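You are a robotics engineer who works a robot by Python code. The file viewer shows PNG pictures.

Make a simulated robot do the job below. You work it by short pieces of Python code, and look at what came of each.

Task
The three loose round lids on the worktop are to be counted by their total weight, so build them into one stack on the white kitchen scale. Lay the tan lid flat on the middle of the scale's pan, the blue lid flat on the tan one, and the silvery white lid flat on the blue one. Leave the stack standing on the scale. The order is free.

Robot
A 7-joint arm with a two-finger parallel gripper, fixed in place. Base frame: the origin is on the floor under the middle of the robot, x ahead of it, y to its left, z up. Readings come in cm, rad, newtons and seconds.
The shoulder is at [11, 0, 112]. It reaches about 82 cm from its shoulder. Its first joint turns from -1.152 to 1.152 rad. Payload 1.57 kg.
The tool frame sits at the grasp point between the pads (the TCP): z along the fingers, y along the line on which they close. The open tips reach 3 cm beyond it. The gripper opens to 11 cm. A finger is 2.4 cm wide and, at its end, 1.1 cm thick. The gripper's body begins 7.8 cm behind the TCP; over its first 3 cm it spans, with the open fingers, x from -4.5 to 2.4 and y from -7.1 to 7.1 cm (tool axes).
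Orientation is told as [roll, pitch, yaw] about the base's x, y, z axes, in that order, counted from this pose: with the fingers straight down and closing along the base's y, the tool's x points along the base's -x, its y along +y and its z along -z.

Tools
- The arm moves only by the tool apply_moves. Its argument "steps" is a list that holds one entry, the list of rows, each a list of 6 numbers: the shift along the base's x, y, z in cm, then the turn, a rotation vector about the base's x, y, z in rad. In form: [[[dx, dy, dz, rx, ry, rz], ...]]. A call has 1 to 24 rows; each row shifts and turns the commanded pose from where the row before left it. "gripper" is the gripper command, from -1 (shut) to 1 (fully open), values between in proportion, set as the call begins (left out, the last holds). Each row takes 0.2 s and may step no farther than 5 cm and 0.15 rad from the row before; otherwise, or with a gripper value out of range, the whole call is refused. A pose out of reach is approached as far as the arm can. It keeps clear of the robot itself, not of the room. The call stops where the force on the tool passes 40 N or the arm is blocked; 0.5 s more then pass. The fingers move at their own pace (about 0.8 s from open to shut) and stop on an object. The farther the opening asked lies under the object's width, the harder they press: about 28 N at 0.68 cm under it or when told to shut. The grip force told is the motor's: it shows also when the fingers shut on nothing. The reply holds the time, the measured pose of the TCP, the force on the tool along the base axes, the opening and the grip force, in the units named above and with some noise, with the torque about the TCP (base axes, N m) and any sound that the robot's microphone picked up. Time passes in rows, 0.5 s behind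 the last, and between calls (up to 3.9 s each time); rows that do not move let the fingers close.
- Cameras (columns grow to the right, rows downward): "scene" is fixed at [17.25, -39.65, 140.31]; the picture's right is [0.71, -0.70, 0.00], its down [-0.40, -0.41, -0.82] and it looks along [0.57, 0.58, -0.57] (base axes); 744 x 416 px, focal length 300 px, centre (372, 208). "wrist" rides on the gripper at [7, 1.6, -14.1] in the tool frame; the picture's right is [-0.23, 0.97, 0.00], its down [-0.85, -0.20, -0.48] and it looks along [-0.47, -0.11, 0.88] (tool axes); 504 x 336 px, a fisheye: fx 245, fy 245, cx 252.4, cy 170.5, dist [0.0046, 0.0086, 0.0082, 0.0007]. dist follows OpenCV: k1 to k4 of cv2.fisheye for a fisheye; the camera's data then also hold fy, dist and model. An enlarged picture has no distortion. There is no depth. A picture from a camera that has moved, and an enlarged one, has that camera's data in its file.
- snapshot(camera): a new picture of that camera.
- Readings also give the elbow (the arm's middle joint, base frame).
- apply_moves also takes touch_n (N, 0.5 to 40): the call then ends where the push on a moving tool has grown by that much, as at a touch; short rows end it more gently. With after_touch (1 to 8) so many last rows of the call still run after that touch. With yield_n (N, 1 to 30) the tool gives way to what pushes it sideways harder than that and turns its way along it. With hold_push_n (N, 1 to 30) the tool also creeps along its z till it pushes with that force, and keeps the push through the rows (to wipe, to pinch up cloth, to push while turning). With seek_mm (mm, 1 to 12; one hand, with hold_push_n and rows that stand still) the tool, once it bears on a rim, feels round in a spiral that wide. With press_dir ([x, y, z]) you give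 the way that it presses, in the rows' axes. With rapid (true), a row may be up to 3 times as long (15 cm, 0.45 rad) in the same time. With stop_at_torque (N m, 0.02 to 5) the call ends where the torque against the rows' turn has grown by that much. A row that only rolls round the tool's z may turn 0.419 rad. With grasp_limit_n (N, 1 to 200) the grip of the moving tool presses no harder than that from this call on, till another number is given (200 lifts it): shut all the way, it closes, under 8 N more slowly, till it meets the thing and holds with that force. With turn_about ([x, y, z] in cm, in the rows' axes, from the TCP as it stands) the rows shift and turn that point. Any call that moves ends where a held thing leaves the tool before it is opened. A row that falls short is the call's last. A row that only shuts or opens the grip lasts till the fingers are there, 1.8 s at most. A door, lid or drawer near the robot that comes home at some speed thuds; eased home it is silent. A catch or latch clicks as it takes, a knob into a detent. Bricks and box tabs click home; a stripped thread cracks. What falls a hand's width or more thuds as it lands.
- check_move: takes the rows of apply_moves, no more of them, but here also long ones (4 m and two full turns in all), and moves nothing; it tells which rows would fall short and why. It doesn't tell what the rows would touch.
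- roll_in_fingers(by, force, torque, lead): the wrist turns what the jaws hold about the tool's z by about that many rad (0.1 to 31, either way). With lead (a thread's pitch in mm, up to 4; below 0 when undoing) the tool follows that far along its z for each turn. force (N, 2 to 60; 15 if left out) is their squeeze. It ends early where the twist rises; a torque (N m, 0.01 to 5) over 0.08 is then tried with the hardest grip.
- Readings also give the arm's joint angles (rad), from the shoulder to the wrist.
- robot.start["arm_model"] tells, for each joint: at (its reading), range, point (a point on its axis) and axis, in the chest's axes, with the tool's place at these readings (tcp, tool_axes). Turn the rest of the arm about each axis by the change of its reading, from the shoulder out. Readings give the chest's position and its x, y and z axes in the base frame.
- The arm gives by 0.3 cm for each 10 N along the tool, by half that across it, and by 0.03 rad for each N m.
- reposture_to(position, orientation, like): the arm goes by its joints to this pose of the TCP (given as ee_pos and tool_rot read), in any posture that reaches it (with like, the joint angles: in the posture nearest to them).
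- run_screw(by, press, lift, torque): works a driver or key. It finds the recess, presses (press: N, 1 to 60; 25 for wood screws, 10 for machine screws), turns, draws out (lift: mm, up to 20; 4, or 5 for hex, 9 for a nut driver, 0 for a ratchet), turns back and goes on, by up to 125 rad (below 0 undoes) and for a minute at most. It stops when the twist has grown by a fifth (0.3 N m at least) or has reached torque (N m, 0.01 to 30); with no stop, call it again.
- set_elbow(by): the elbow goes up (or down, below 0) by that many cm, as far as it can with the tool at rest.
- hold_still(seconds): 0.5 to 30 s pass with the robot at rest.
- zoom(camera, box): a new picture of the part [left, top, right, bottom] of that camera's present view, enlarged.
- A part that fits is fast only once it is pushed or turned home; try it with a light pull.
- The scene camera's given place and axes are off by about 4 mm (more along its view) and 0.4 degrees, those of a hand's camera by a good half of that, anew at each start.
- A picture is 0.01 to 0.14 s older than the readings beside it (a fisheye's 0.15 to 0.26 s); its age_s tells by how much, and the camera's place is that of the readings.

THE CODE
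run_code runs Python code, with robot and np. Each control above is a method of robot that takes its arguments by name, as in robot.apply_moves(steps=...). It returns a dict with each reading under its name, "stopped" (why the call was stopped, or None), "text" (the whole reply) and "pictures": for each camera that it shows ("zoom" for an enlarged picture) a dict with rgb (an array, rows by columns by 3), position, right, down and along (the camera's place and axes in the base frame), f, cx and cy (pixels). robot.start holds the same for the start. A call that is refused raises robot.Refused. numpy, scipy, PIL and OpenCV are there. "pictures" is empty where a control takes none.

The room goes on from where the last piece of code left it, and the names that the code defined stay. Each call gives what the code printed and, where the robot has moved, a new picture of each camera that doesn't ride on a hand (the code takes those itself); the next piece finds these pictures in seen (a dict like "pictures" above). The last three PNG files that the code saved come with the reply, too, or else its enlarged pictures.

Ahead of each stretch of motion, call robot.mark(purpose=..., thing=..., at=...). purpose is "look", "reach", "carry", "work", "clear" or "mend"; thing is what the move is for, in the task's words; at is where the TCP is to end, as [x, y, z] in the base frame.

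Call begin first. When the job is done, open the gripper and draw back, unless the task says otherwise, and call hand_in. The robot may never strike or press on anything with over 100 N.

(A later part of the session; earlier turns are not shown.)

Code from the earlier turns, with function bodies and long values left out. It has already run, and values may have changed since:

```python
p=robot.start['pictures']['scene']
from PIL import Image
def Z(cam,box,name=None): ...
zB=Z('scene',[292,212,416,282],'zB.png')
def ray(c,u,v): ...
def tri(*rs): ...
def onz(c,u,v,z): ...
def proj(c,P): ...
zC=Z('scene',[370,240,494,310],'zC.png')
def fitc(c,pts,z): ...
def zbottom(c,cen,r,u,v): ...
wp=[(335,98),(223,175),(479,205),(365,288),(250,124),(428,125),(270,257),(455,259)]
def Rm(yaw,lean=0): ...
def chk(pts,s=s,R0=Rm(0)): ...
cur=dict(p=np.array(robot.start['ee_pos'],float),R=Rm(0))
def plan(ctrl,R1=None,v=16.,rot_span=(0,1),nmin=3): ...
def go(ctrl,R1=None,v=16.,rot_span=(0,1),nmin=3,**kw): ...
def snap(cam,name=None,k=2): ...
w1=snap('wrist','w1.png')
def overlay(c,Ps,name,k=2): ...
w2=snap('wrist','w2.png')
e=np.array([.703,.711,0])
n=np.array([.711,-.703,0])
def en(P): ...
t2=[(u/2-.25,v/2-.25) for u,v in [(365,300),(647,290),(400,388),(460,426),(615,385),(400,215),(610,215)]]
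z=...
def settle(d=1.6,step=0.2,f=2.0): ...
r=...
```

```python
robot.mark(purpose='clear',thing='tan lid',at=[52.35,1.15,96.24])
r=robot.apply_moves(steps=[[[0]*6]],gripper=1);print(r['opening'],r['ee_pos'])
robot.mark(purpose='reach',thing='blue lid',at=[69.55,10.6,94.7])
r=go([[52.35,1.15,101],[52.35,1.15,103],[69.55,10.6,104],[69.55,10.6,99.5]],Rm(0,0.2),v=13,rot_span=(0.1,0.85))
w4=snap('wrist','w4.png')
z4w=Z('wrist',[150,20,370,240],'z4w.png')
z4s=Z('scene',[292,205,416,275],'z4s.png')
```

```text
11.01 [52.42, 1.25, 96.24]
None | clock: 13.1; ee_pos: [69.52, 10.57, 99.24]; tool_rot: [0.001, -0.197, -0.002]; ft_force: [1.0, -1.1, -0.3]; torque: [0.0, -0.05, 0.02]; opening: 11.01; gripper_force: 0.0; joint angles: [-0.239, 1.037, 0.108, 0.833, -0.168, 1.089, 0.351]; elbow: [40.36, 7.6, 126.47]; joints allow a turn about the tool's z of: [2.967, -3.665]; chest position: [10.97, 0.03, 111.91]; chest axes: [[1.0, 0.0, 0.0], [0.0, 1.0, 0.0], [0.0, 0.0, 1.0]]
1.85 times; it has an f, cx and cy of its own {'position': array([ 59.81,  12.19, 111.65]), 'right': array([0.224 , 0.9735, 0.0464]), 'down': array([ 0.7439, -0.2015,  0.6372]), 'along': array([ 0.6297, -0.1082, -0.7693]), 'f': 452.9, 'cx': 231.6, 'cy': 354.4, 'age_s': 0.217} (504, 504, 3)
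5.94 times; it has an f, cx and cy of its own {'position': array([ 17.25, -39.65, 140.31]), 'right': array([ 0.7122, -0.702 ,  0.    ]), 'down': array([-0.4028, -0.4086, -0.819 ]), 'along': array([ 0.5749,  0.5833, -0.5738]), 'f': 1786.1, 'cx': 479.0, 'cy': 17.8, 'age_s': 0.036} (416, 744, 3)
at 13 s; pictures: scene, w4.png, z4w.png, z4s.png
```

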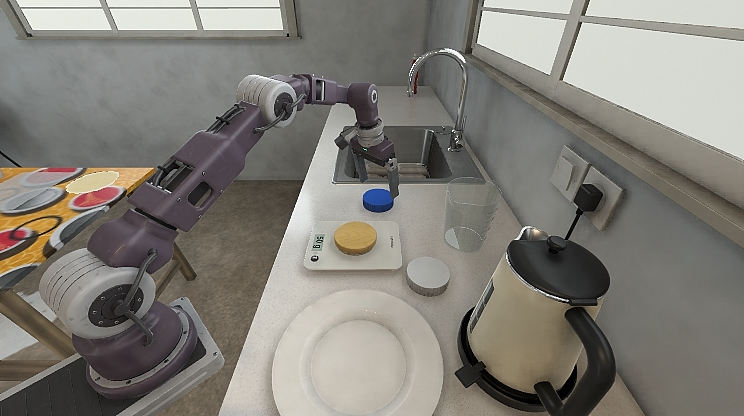

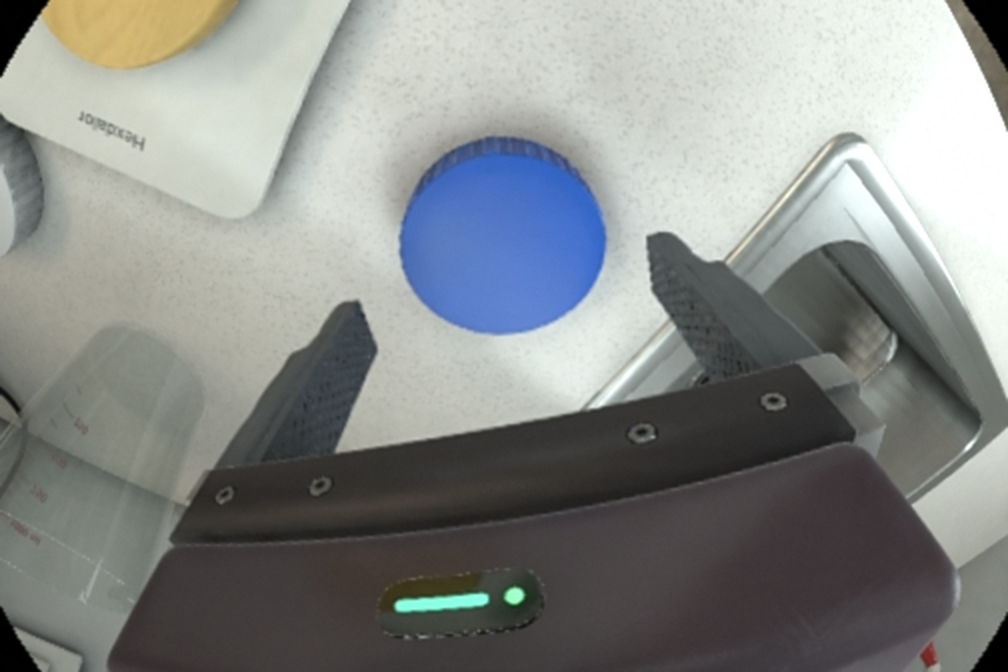

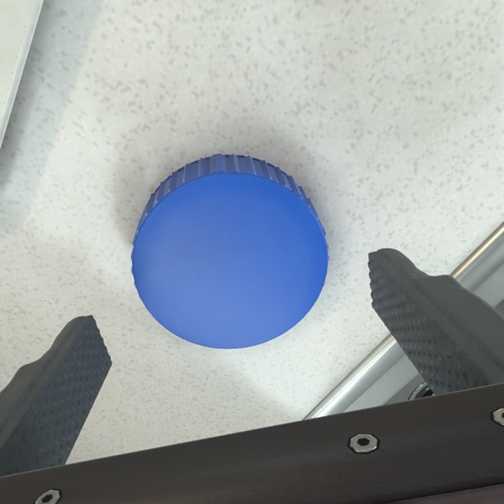

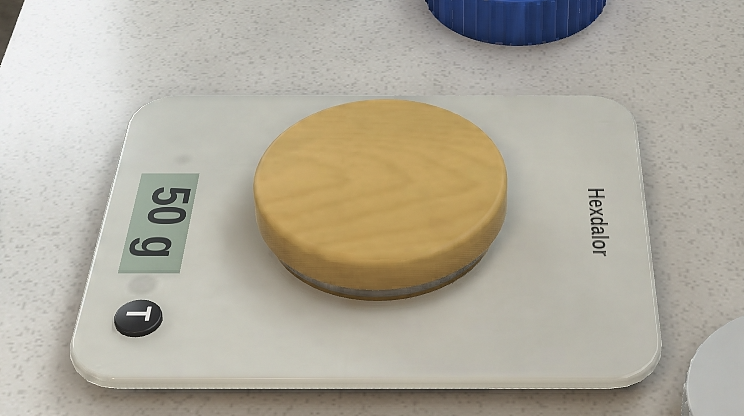

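```python
bw=[(133,262),(327,258),(228,348),(228,172),(160,322),(298,321),(160,199),(297,196)]
for z in (93.1,93.4,93.7):
    a,er=fitc(z4w,bw,z);print(z,a,er,zbottom(z4w,a[:2],a[2]+.05,228,154))
print(fitc(z4s,[(255,185),(506,180),(380,99),(380,262),(290,124),(472,124)],95.1))
```

```text
93.1 [70.14949209 10.64388947  4.47615229] 0.04090319171322854 90.78164127035443
93.4 [69.98227658 10.66889395  4.40376169] 0.04024168452912047 91.12199661522794
93.7 [69.81506108 10.69389843  4.33137109] 0.03958017735349273 91.46235195057523
(array([52.20624008,  1.36599787,  4.92023541]), np.float64(0.07486598892044327))
at 13 s; pictures: none, as the robot has not moved
```

```python
cur['p'][2]=99.35
robot.mark(purpose='reach',thing='blue lid',at=[69.55,10.58,94.7])
r=go([[69.55,10.58,94.7]],v=5.5)
if not r['stopped'] and np.linalg.norm(r['ft_force'])<3:
    r=robot.apply_moves(steps=[[[0]*6]],gripper=-1,grasp_limit_n=18)
    print(r['text'].replace('\n','; '))
gB=np.array(r['ee_pos'])
w5=snap('wrist','w5.png')
z5s=Z('scene',[316,160,440,230],'z5s.png')
```

```text
None | clock: 14.4; ee_pos: [69.6, 10.61, 94.82]; tool_rot: [0.001, -0.199, 0.0]; ft_force: [-0.8, -0.5, 0.7]; torque: [-0.02, 0.02, 0.01]; opening: 11.01; gripper_force: 0.1; joint angles: [-0.244, 1.091, 0.089, 0.901, -0.161, 0.965, 0.358]; elbow: [41.21, 7.48, 125.27]; joints allow a turn about the tool's z of: [2.967, -3.84]; chest position: [10.97, 0.03, 111.91]; chest axes: [[1.0, 0.0, 0.0], [0.0, 1.0, 0.0], [0.0, 0.0, 1.0]]
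clock: 15.8; ee_pos: [69.59, 10.6, 94.83]; tool_rot: [0.001, -0.199, 0.0]; ft_force: [0.0, -0.4, -0.7]; mean force: [0.02, 0.13, 0.04]; torque: [0.02, -0.01, 0.0]; opening: 8.93; gripper_force: 16.2; joint angles: [-0.244, 1.089, 0.089, 0.902, -0.159, 0.965, 0.358]; elbow: [41.21, 7.48, 125.27]; joints allow a turn about the tool's z of: [2.967, -3.84]; chest position: [10.97, 0.03, 111.91]; chest axes: [[1.0, 0.0, 0.0], [0.0, 1.0, 0.0], [0.0, 0.0, 1.0]]
5.94 times; it has an f, cx and cy of its own {'position': array([ 17.25, -39.65, 140.31]), 'right': array([ 0.7122, -0.702 ,  0.    ]), 'down': array([-0.4028, -0.4086, -0.819 ]), 'along': array([ 0.5749,  0.5833, -0.5738]), 'f': 1786.1, 'cx': 336.3, 'cy': 285.3, 'age_s': 0.053} (416, 744, 3)
at 16 s; pictures: scene, w5.png, z5s.png
```

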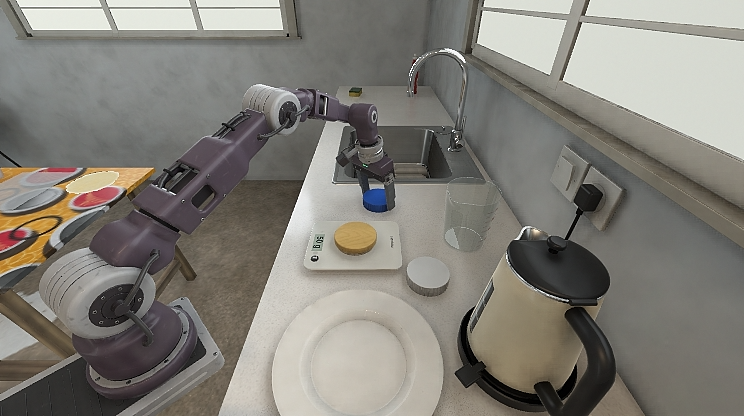

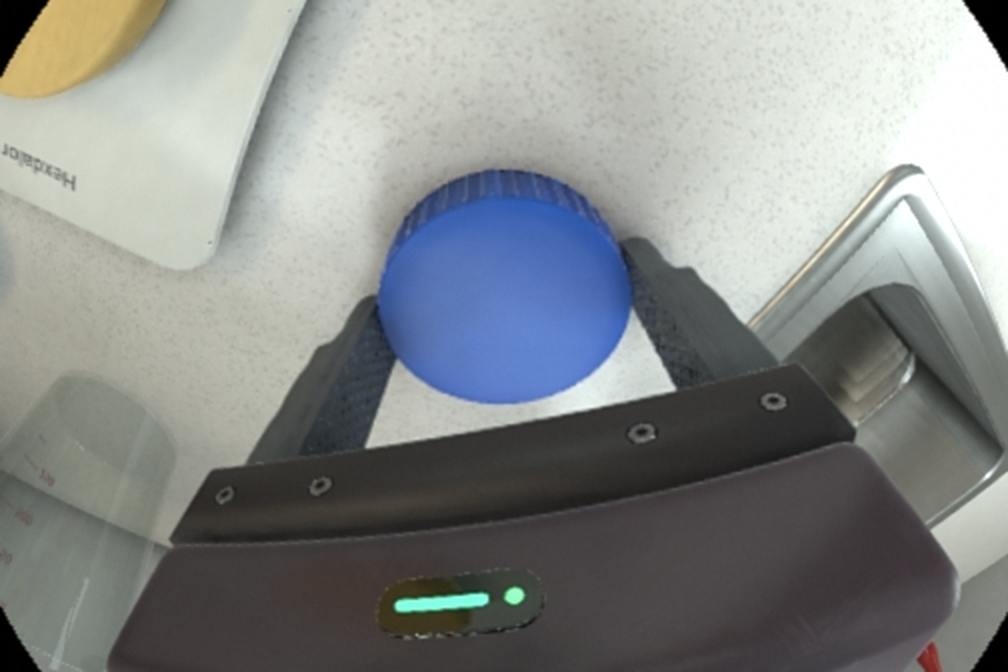

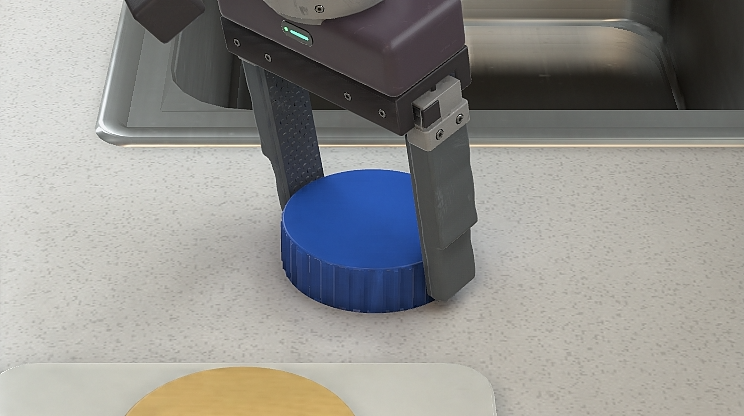

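```python
cur['p'][2]=94.8
robot.mark(purpose='carry',thing='blue lid',at=[52.12,1.2,99.0])
r=go([[69.55,10.58,103],[52.12,1.2,105],[52.12,1.2,99.9]],v=12)
if not r['stopped']: r=settle()
w6=snap('wrist','w6.png')
z6s=Z('scene',[292,200,416,270],'z6s.png')
```

```text
None | clock: 18.4; ee_pos: [52.23, 1.29, 99.86]; tool_rot: [0.001, -0.199, -0.002]; ft_force: [0.8, 0.3, 0.3]; torque: [0.01, 0.01, 0.01]; opening: 8.93; gripper_force: 16.0; joint angles: [-0.178, 0.506, -0.023, 1.948, -0.04, 0.49, 0.195]; elbow: [29.32, 3.38, 140.13]; joints allow a turn about the tool's z of: [3.84, -4.189]; chest position: [10.97, 0.03, 111.91]; chest axes: [[1.0, 0.0, 0.0], [0.0, 1.0, 0.0], [0.0, 0.0, 1.0]]
stopped in row 6: the force on the tool changed by as much as was asked; the commanded pose now lies on the row's line, as far along as the tool got | clock: 20.2; ee_pos: [52.2, 1.25, 99.24]; tool_rot: [0.001, -0.199, 0.0]; ft_force: [0.8, 0.0, 0.3]; torque: [0.02, 0.0, 0.0]; opening: 8.93; gripper_force: 16.1; joint angles: [-0.18, 0.52, -0.024, 1.963, -0.04, 0.461, 0.194]; elbow: [29.69, 3.59, 139.61]; joints allow a turn about the tool's z of: [3.84, -4.189]; chest position: [10.97, 0.03, 111.91]; chest axes: [[1.0, 0.0, 0.0], [0.0, 1.0, 0.0], [0.0, 0.0, 1.0]]; stopped in row 6: the force on the tool changed by as much as was asked; the commanded pose now lies on the row's line, as far along as the tool got
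5.94 times; it has an f, cx and cy of its own {'position': array([ 17.25, -39.65, 140.31]), 'right': array([ 0.7122, -0.702 ,  0.    ]), 'down': array([-0.4028, -0.4086, -0.819 ]), 'along': array([ 0.5749,  0.5833, -0.5738]), 'f': 1786.1, 'cx': 479.0, 'cy': 47.5, 'age_s': 0.044} (416, 744, 3)
at 20 s; pictures: scene, w6.png, z6s.png
```

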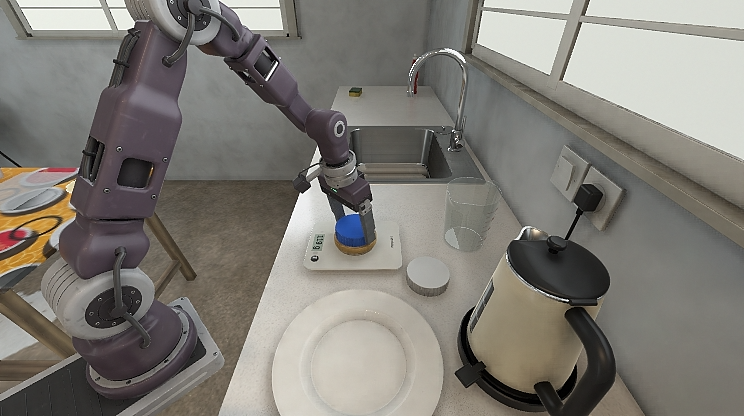

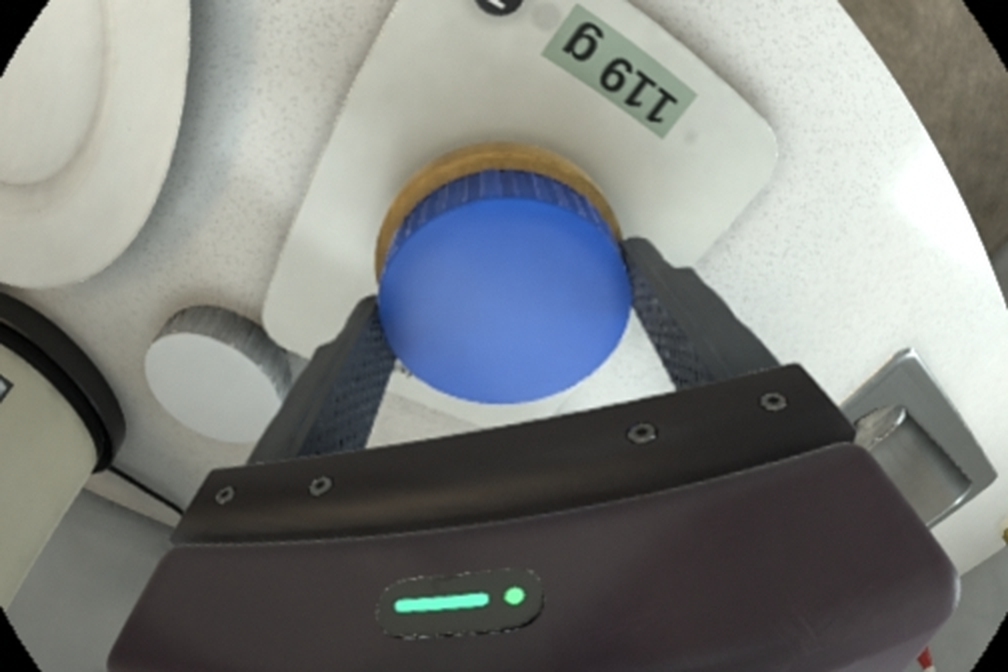

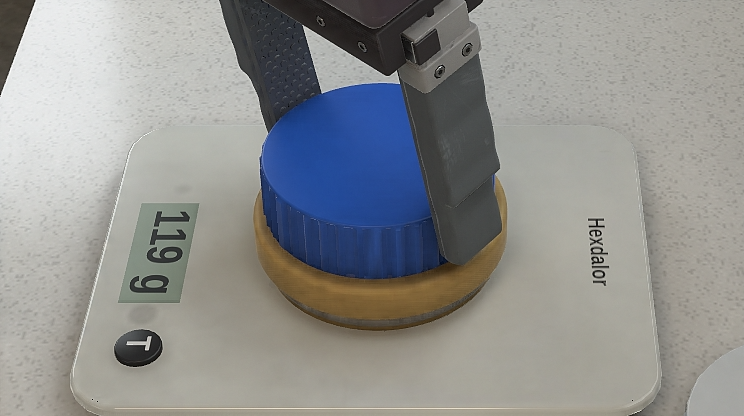

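```python
cur['p'][2]=99.2
robot.mark(purpose='clear',thing='blue lid',at=[52.12,1.2,99.2])
r=robot.apply_moves(steps=[[[0]*6]],gripper=1);print(r['opening'],r['ee_pos'])
robot.mark(purpose='reach',thing='silvery white lid',at=[56.7,-16.9,94.55])
r=go([[52.12,1.2,104],[52.12,1.2,106],[56.7,-16.9,106],[56.7,-16.9,99.5]],Rm(-0.8,0),v=11.5,rot_span=(0.1,0.95))
w7=snap('wrist','w7.png')
z7w=Z('wrist',[150,20,370,240],'z7w.png')
z7s=Z('scene',[290,190,490,310],'z7s.png')
```

```text
10.99 [52.2, 1.25, 99.24]
None | clock: 23.8; ee_pos: [56.71, -16.78, 99.47]; tool_rot: [0.002, 0.0, -0.8]; ft_force: [-0.3, -0.7, 0.1]; torque: [-0.01, 0.02, 0.02]; opening: 10.99; gripper_force: 0.0; joint angles: [0.192, 0.822, -0.127, 1.271, 0.112, 1.054, 0.466]; elbow: [36.87, -5.35, 132.92]; joints allow a turn about the tool's z of: [2.967, -4.189]; chest position: [10.97, 0.03, 111.91]; chest axes: [[1.0, 0.0, 0.0], [0.0, 1.0, 0.0], [0.0, 0.0, 1.0]]
1.85 times; it has an f, cx and cy of its own {'position': array([ 53.05, -10.63, 113.64]), 'right': array([0.8572, 0.5149, 0.0035]), 'down': array([ 0.4515, -0.7549,  0.4758]), 'along': array([ 0.2475, -0.4063, -0.8795]), 'f': 452.9, 'cx': 231.6, 'cy': 354.4, 'age_s': 0.203} (504, 504, 3)
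3.47 times; it has an f, cx and cy of its own {'position': array([ 17.25, -39.66, 140.31]), 'right': array([ 0.7122, -0.702 ,  0.    ]), 'down': array([-0.4028, -0.4086, -0.819 ]), 'along': array([ 0.5749,  0.5833, -0.5738]), 'f': 1041.9, 'cx': 309.6, 'cy': 62.4, 'age_s': 0.055} (416, 744, 3)
at 24 s; pictures: scene, w7.png, z7w.png, z7s.png
```

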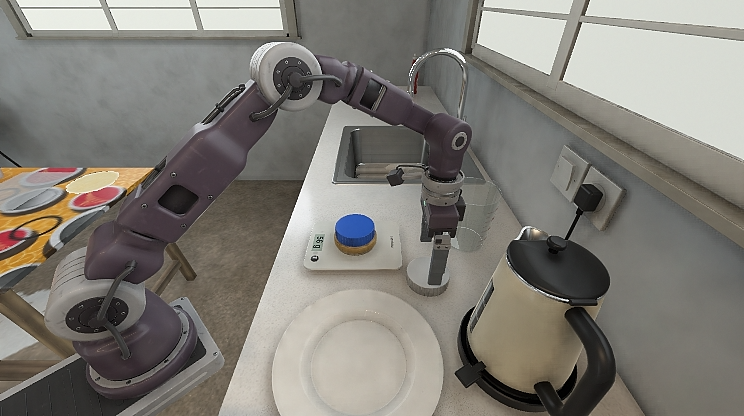

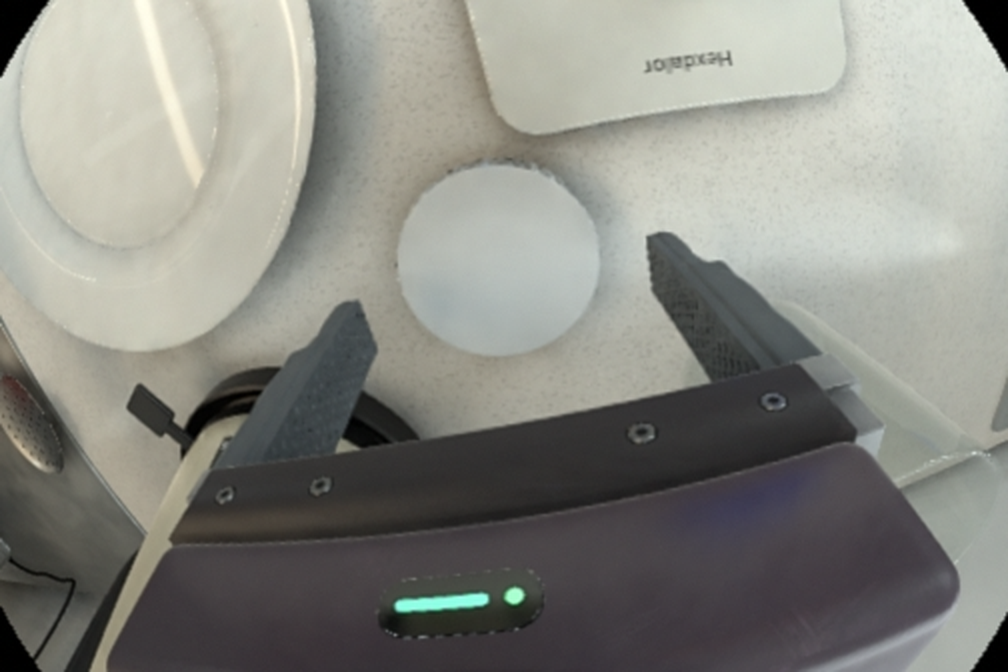

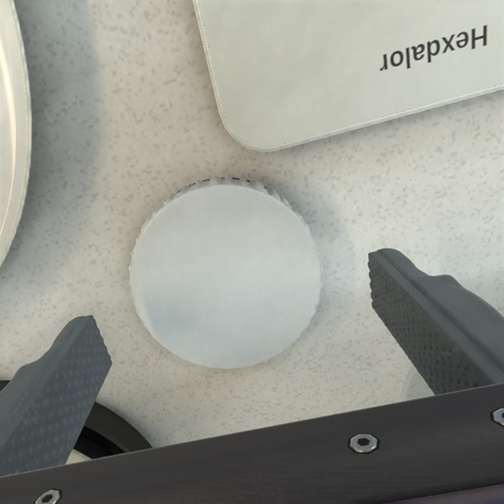

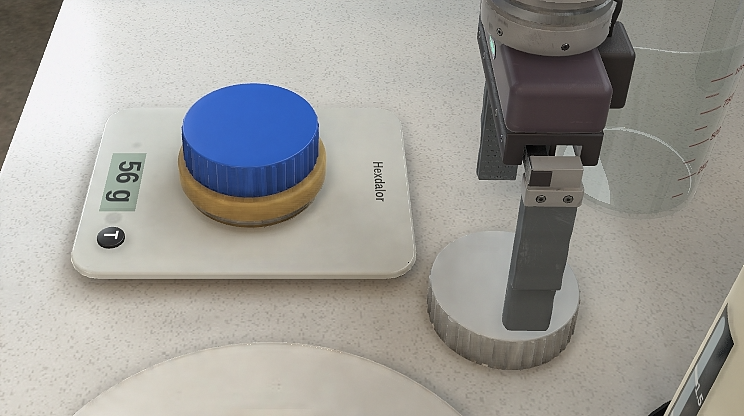

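```python
ww=[(131,275),(321,275),(226,368),(226,184),(158,341),(294,341),(158,210),(294,211)]
for z in (93.1,93.4,93.7):
    a,er=fitc(z7w,ww,z);print(z,a,er,fitc(zC,wp,z))
z7b=Z('scene',[292,200,416,270],'z7b.png')
print(fitc(z7s,[(183,124),(318,123),(250,83.5),(251,166)],97.8))
```

```text
93.1 [ 56.67038752 -17.04225319   4.54520499] 0.04976622509465134 (array([ 56.64446604, -16.55200269,   4.48723965]), np.float64(0.045457141628066466))
93.4 [ 56.61750942 -16.94859808   4.47881933] 0.04903935715766572 (array([ 56.39413052, -16.69878089,   4.4587251 ]), np.float64(0.04516828032566078))
93.7 [ 56.56463131 -16.85494297   4.41243367] 0.04831248921991005 (array([ 56.143795  , -16.8455591 ,   4.43021055]), np.float64(0.044879418993464704))
5.94 times; it has an f, cx and cy of its own {'position': array([ 17.25, -39.66, 140.31]), 'right': array([ 0.7122, -0.702 ,  0.    ]), 'down': array([-0.4028, -0.4086, -0.819 ]), 'along': array([ 0.5749,  0.5833, -0.5738]), 'f': 1786.1, 'cx': 479.0, 'cy': 47.5, 'age_s': 0.055} (416, 744, 3)
(array([52.24279956,  1.3662907 ,  4.39239308]), np.float64(0.03623065565678463))
at 24 s; pictures: z7b.png
```

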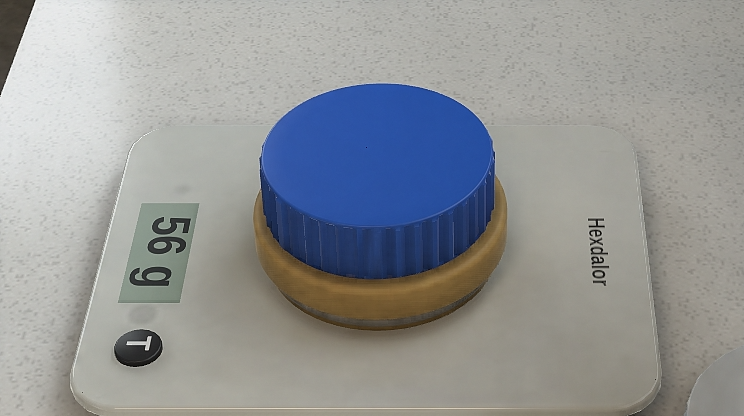

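```python
robot.mark(purpose='reach',thing='silvery white lid',at=[56.55,-17.0,94.65])
r=go([[56.55,-17.0,98],[56.55,-17.0,96.5],[56.55,-17.0,94.65]],v=5.5)
if not r['stopped'] and np.linalg.norm(r['ft_force'])<3:
    r=robot.apply_moves(steps=[[[0]*6]],gripper=-1,grasp_limit_n=18)
    print(r['text'].replace('\n','; '))
gW=np.array(r['ee_pos'])
z8w=Z('wrist',[160,60,350,240],'z8w.png')
z8s=Z('scene',[370,240,494,310],'z8s.png')
```

```text
None | clock: 25.3; ee_pos: [56.69, -16.86, 94.53]; tool_rot: [0.003, 0.001, -0.8]; ft_force: [0.3, -0.7, -0.7]; torque: [0.04, 0.0, -0.02]; opening: 10.99; gripper_force: 0.0; joint angles: [0.194, 0.897, -0.126, 1.332, 0.127, 0.92, 0.449]; elbow: [38.35, -5.46, 131.26]; joints allow a turn about the tool's z of: [2.967, -4.363]; chest position: [10.97, 0.03, 111.91]; chest axes: [[1.0, 0.0, 0.0], [0.0, 1.0, 0.0], [0.0, 0.0, 1.0]]
clock: 26.6; ee_pos: [56.69, -16.86, 94.54]; tool_rot: [0.003, 0.001, -0.8]; ft_force: [-0.1, -0.2, 0.3]; mean force: [-0.33, -0.24, 0.07]; torque: [0.02, 0.02, -0.02]; opening: 8.82; gripper_force: 15.8; joint angles: [0.194, 0.897, -0.126, 1.332, 0.129, 0.92, 0.449]; elbow: [38.35, -5.46, 131.26]; joints allow a turn about the tool's z of: [2.967, -4.363]; chest position: [10.97, 0.03, 111.91]; chest axes: [[1.0, 0.0, 0.0], [0.0, 1.0, 0.0], [0.0, 0.0, 1.0]]
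2.34 times; it has an f, cx and cy of its own {'position': array([ 52.93, -10.7 , 108.6 ]), 'right': array([0.8574, 0.5145, 0.0032]), 'down': array([ 0.4511, -0.7547,  0.4765]), 'along': array([ 0.2475, -0.4072, -0.8792]), 'f': 573.6, 'cx': 244.0, 'cy': 310.5, 'age_s': 0.203} (504, 504, 3)
5.94 times; it has an f, cx and cy of its own {'position': array([ 17.25, -39.65, 140.31]), 'right': array([ 0.7122, -0.702 ,  0.    ]), 'down': array([-0.4028, -0.4086, -0.819 ]), 'along': array([ 0.5749,  0.5833, -0.5738]), 'f': 1786.1, 'cx': 15.4, 'cy': -190.2, 'age_s': 0.056} (416, 744, 3)
at 27 s; pictures: scene, z8w.png, z8s.png
```

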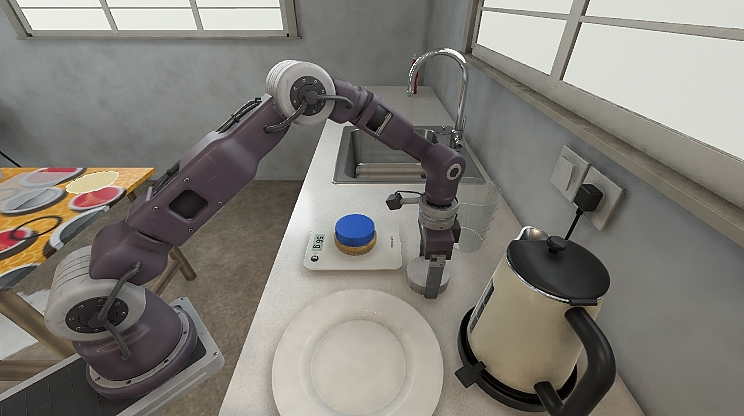

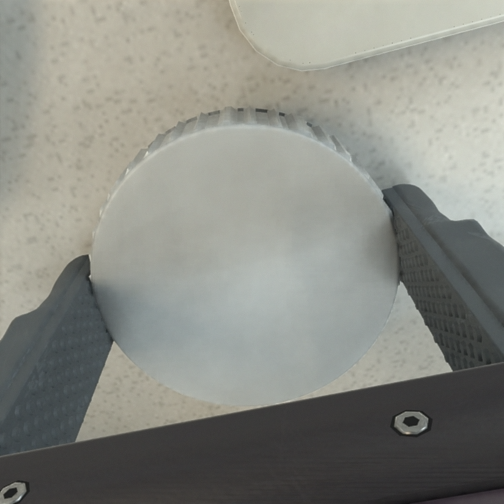

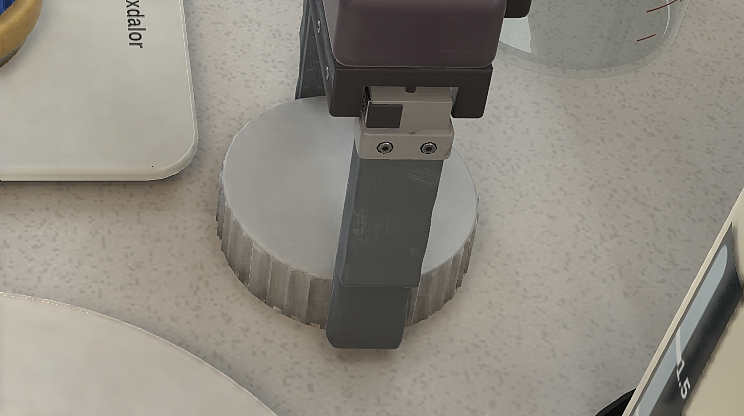

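```python
w8=[(91,270),(398,255),(245,125),(140,372),(350,368),(135,170),(355,168),(200,401)]
a,er=fitc(z8w,w8,93.4);print(a,er,a[:2]-gW[:2])
cur['p']=np.array([56.62,-16.93,94.57])
robot.mark(purpose='carry',thing='silvery white lid',at=[52.55,1.27,101.45])
r=go([[56.62,-16.93,104],[52.55,1.27,108],[52.55,1.27,102.3]],v=12)
z9w=Z('wrist',[160,60,350,240],'z9w.png')
z9s=Z('scene',[292,190,416,260],'z9s.png')
```

```text
[ 56.77530146 -16.98837925   4.50563523] 0.05069755362829653 [ 0.08530146 -0.12837925]
None | clock: 29.2; ee_pos: [52.38, 1.21, 102.47]; tool_rot: [0.003, 0.001, -0.8]; ft_force: [-0.9, 0.3, 1.4]; torque: [0.01, -0.01, 0.02]; opening: 8.84; gripper_force: 15.9; joint angles: [-0.251, 0.581, -0.175, 1.642, 0.122, 0.927, 0.831]; elbow: [31.07, 4.57, 138.27]; joints allow a turn about the tool's z of: [2.793, -4.887]; chest position: [10.97, 0.03, 111.91]; chest axes: [[1.0, 0.0, 0.0], [0.0, 1.0, 0.0], [0.0, 0.0, 1.0]]
2.34 times; it has an f, cx and cy of its own {'position': array([ 48.67,   7.26, 116.63]), 'right': array([0.857 , 0.5154, 0.0025]), 'down': array([ 0.4519, -0.7537,  0.4773]), 'along': array([ 0.2478, -0.4078, -0.8787]), 'f': 573.6, 'cx': 244.0, 'cy': 310.5, 'age_s': 0.204} (504, 504, 3)
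5.94 times; it has an f, cx and cy of its own {'position': array([ 17.25, -39.65, 140.31]), 'right': array([ 0.7122, -0.702 ,  0.    ]), 'down': array([-0.4028, -0.4087, -0.819 ]), 'along': array([ 0.5749,  0.5833, -0.5738]), 'f': 1786.1, 'cx': 479.0, 'cy': 107.0, 'age_s': 0.023} (416, 744, 3)
at 29 s; pictures: scene, z9w.png, z9s.png
```

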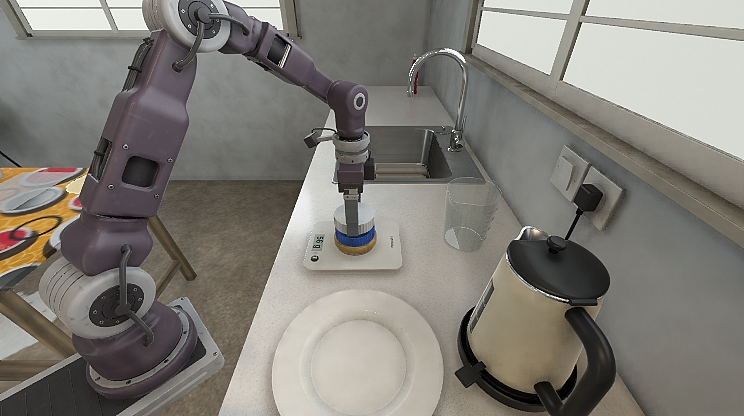

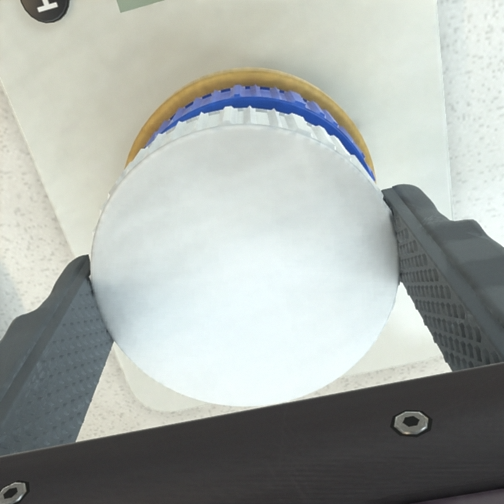

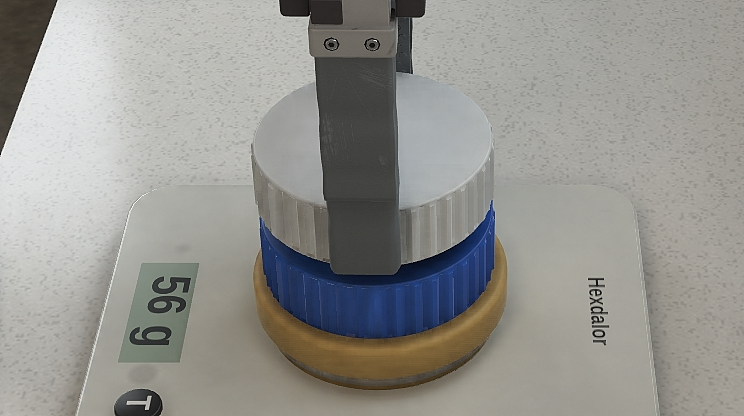

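```python
zt=93.4+(r['ee_pos'][2]-gW[2]);print(zt)
aw,er=fitc(z9s,[(253,143),(493,140),(290,92),(455,88),(285,187),(462,185),(420,204),(315,201)],zt);print('white',aw,er)
ab,er=fitc(z7b,[(262,153),(494,151),(380,83),(378,226),(295,104),(462,104),(295,204),(462,204)],93.4+4.41);print('blue',ab,er)
def circ(c,rr,z,k=48): 
    t=np.linspace(0,2*np.pi,k,endpoint=False);return np.stack([c[0]+rr*np.cos(t),c[1]+rr*np.sin(t),np.full(k,z)],1)
overlay(z9s,np.vstack([circ(ab,4.42,zt),circ(ab,4.42,97.81)]),'o1.png')
a9,_=fitc(z9w,w8,zt);print(a9)
overlay(z9w,np.vstack([circ(a9,4.5,97.81),circ(a9,4.55,95.3)]),'o2.png')
```

```text
101.33
white [52.20380902  1.3702683   4.41054345] 0.07275674632109475
blue [52.25586654  1.35589389  4.42831439] 0.11688371993840452
[52.54695335  0.91441858  4.53882144]
at 29 s; pictures: o1.png, o2.png
```

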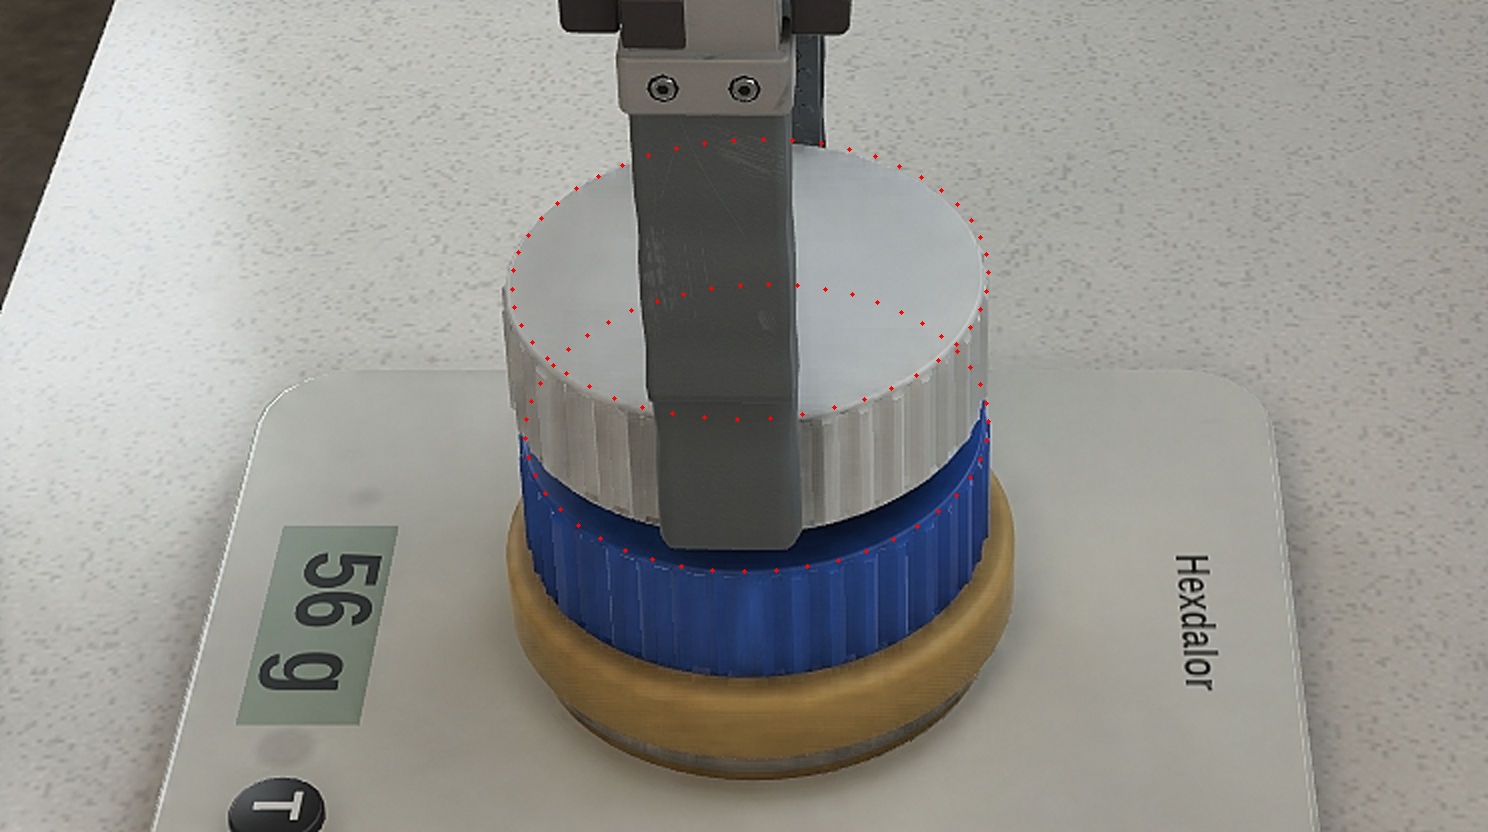

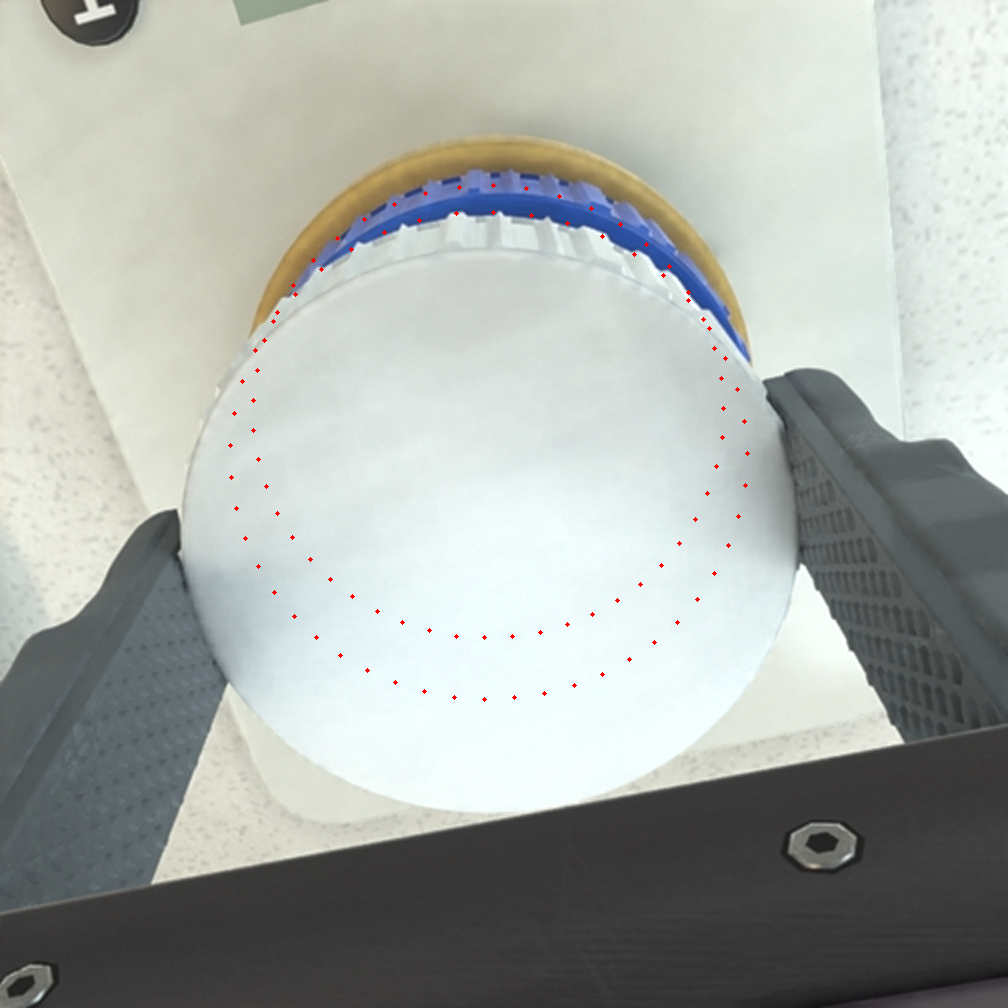

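```python
r=settle()
z10w=Z('wrist',[160,30,350,220],'z10w.png')
z10s=Z('scene',[292,190,416,260],'z10s.png')
```

```text
stopped in row 6: the force on the tool changed by as much as was asked; the commanded pose now lies on the row's line, as far along as the tool got | clock: 31.0; ee_pos: [52.54, 1.18, 101.43]; tool_rot: [0.003, 0.001, -0.8]; ft_force: [-0.4, 0.1, 1.3]; torque: [-0.04, -0.04, -0.02]; opening: 8.84; gripper_force: 15.9; joint angles: [-0.25, 0.602, -0.173, 1.653, 0.127, 0.897, 0.827]; elbow: [31.73, 4.52, 138.24]; joints allow a turn about the tool's z of: [2.793, -4.887]; chest position: [10.97, 0.03, 111.91]; chest axes: [[1.0, 0.0, 0.0], [0.0, 1.0, 0.0], [0.0, 0.0, 1.0]]; stopped in row 6: the force on the tool changed by as much as was asked; the commanded pose now lies on the row's line, as far along as the tool got
2.23 times; it has an f, cx and cy of its own {'position': array([ 48.85,   7.32, 115.48]), 'right': array([8.570e-01, 5.153e-01, 2.000e-04]), 'down': array([ 0.4526, -0.7531,  0.4774]), 'along': array([ 0.2463, -0.4091, -0.8786]), 'f': 546.4, 'cx': 244.1, 'cy': 379.6, 'age_s': 0.208} (504, 504, 3)
5.94 times; it has an f, cx and cy of its own {'position': array([ 17.25, -39.65, 140.31]), 'right': array([ 0.7122, -0.702 ,  0.    ]), 'down': array([-0.4028, -0.4086, -0.819 ]), 'along': array([ 0.5749,  0.5833, -0.5738]), 'f': 1786.1, 'cx': 479.0, 'cy': 107.0, 'age_s': 0.027} (416, 744, 3)
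at 31 s; pictures: scene, z10w.png, z10s.png
```

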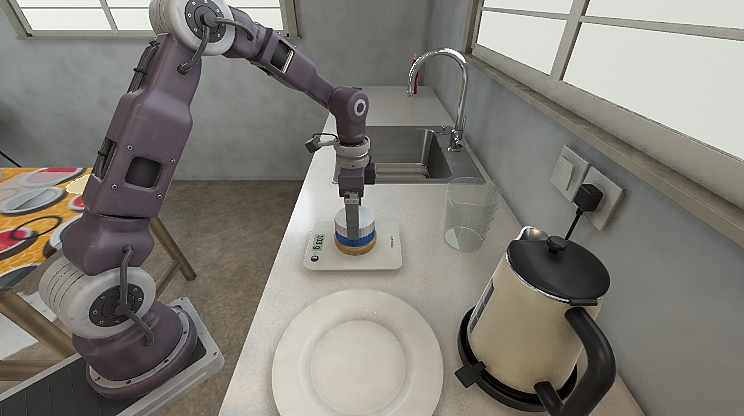

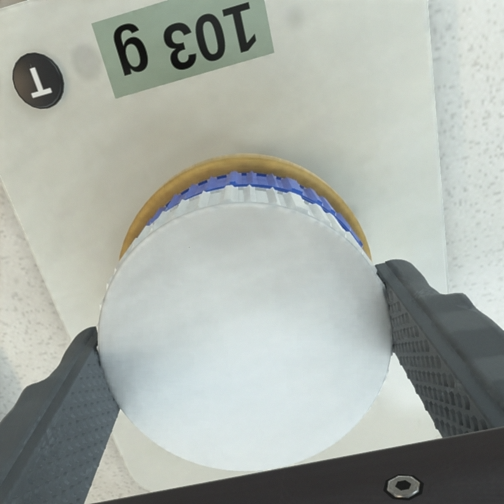

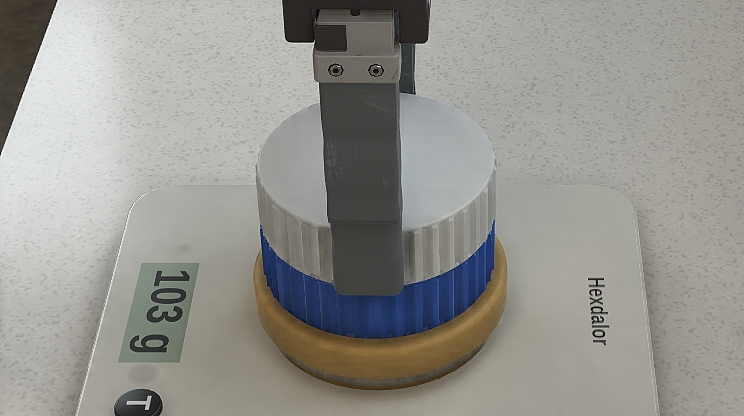

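```python
robot.mark(purpose='clear',thing='silvery white lid',at=[50,3,113])
r=robot.apply_moves(steps=[[[0]*6]],gripper=1);print(r['opening'],r['ee_pos'])
r=go([[52.55,1.27,106],[52.55,1.27,110],[50,3,113]],v=9)
z11w=Z('wrist',[130,0,370,200],'z11w.png')
z11s=Z('scene',[292,196,424,276],'z11s.png')
fin=snap('scene')
Image.fromarray(np.vstack([p['rgb'][60:,250:680],fin['rgb'][60:,250:680]])).save('cmp.png')
```

```text
11.01 [52.59, 1.27, 101.55]
None | clock: 33.3; ee_pos: [49.85, 2.93, 113.04]; tool_rot: [0.003, 0.0, -0.8]; ft_force: [0.5, -0.3, -1.0]; torque: [-0.02, 0.01, -0.02]; opening: 11.01; gripper_force: 0.0; joint angles: [-0.318, 0.386, -0.182, 1.525, 0.073, 1.234, 0.925]; elbow: [25.44, 4.55, 142.13]; joints allow a turn about the tool's z of: [2.793, -5.061]; chest position: [10.97, 0.03, 111.91]; chest axes: [[1.0, 0.0, 0.0], [0.0, 1.0, 0.0], [0.0, 0.0, 1.0]]
1.59 times; it has an f, cx and cy of its own {'position': array([ 46.12,   9.1 , 127.  ]), 'right': array([0.8577, 0.5141, 0.0042]), 'down': array([ 0.4497, -0.7543,  0.4784]), 'along': array([ 0.2491, -0.4084, -0.8781]), 'f': 390.7, 'cx': 257.9, 'cy': 405.8, 'age_s': 0.205} (504, 504, 3)
5.20 times; it has an f, cx and cy of its own {'position': array([ 17.25, -39.66, 140.31]), 'right': array([ 0.7122, -0.702 ,  0.    ]), 'down': array([-0.4028, -0.4086, -0.819 ]), 'along': array([ 0.5749,  0.5833, -0.5738]), 'f': 1562.8, 'cx': 444.8, 'cy': 62.4, 'age_s': 0.024} (416, 744, 3)
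at 33 s; pictures: scene, z11w.png, z11s.png, cmp.png
```

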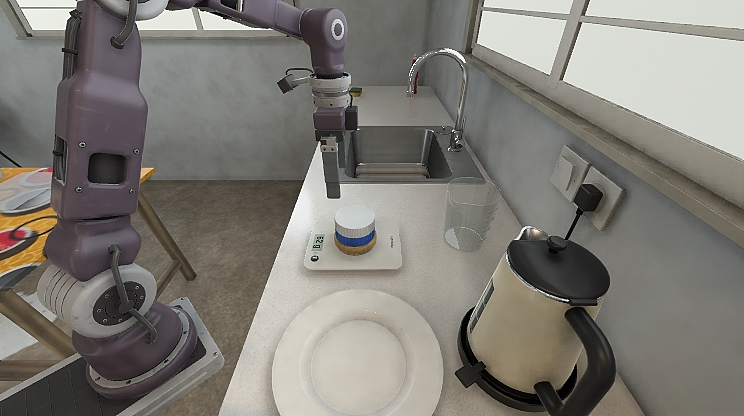

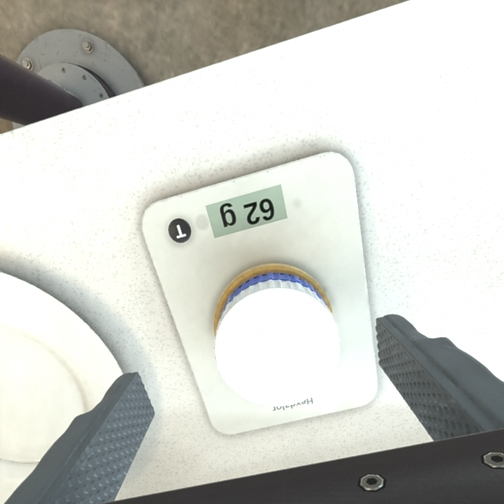

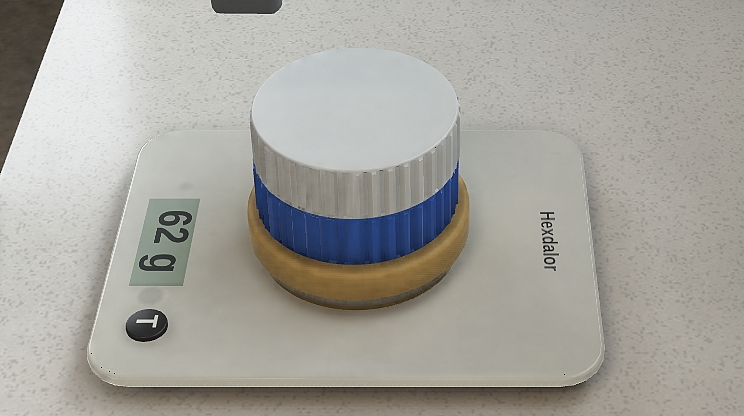

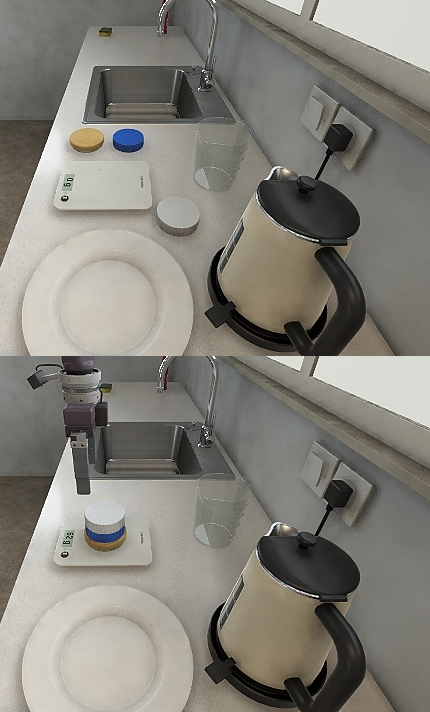

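Request:
hand_in()

```text
Handed in.
```

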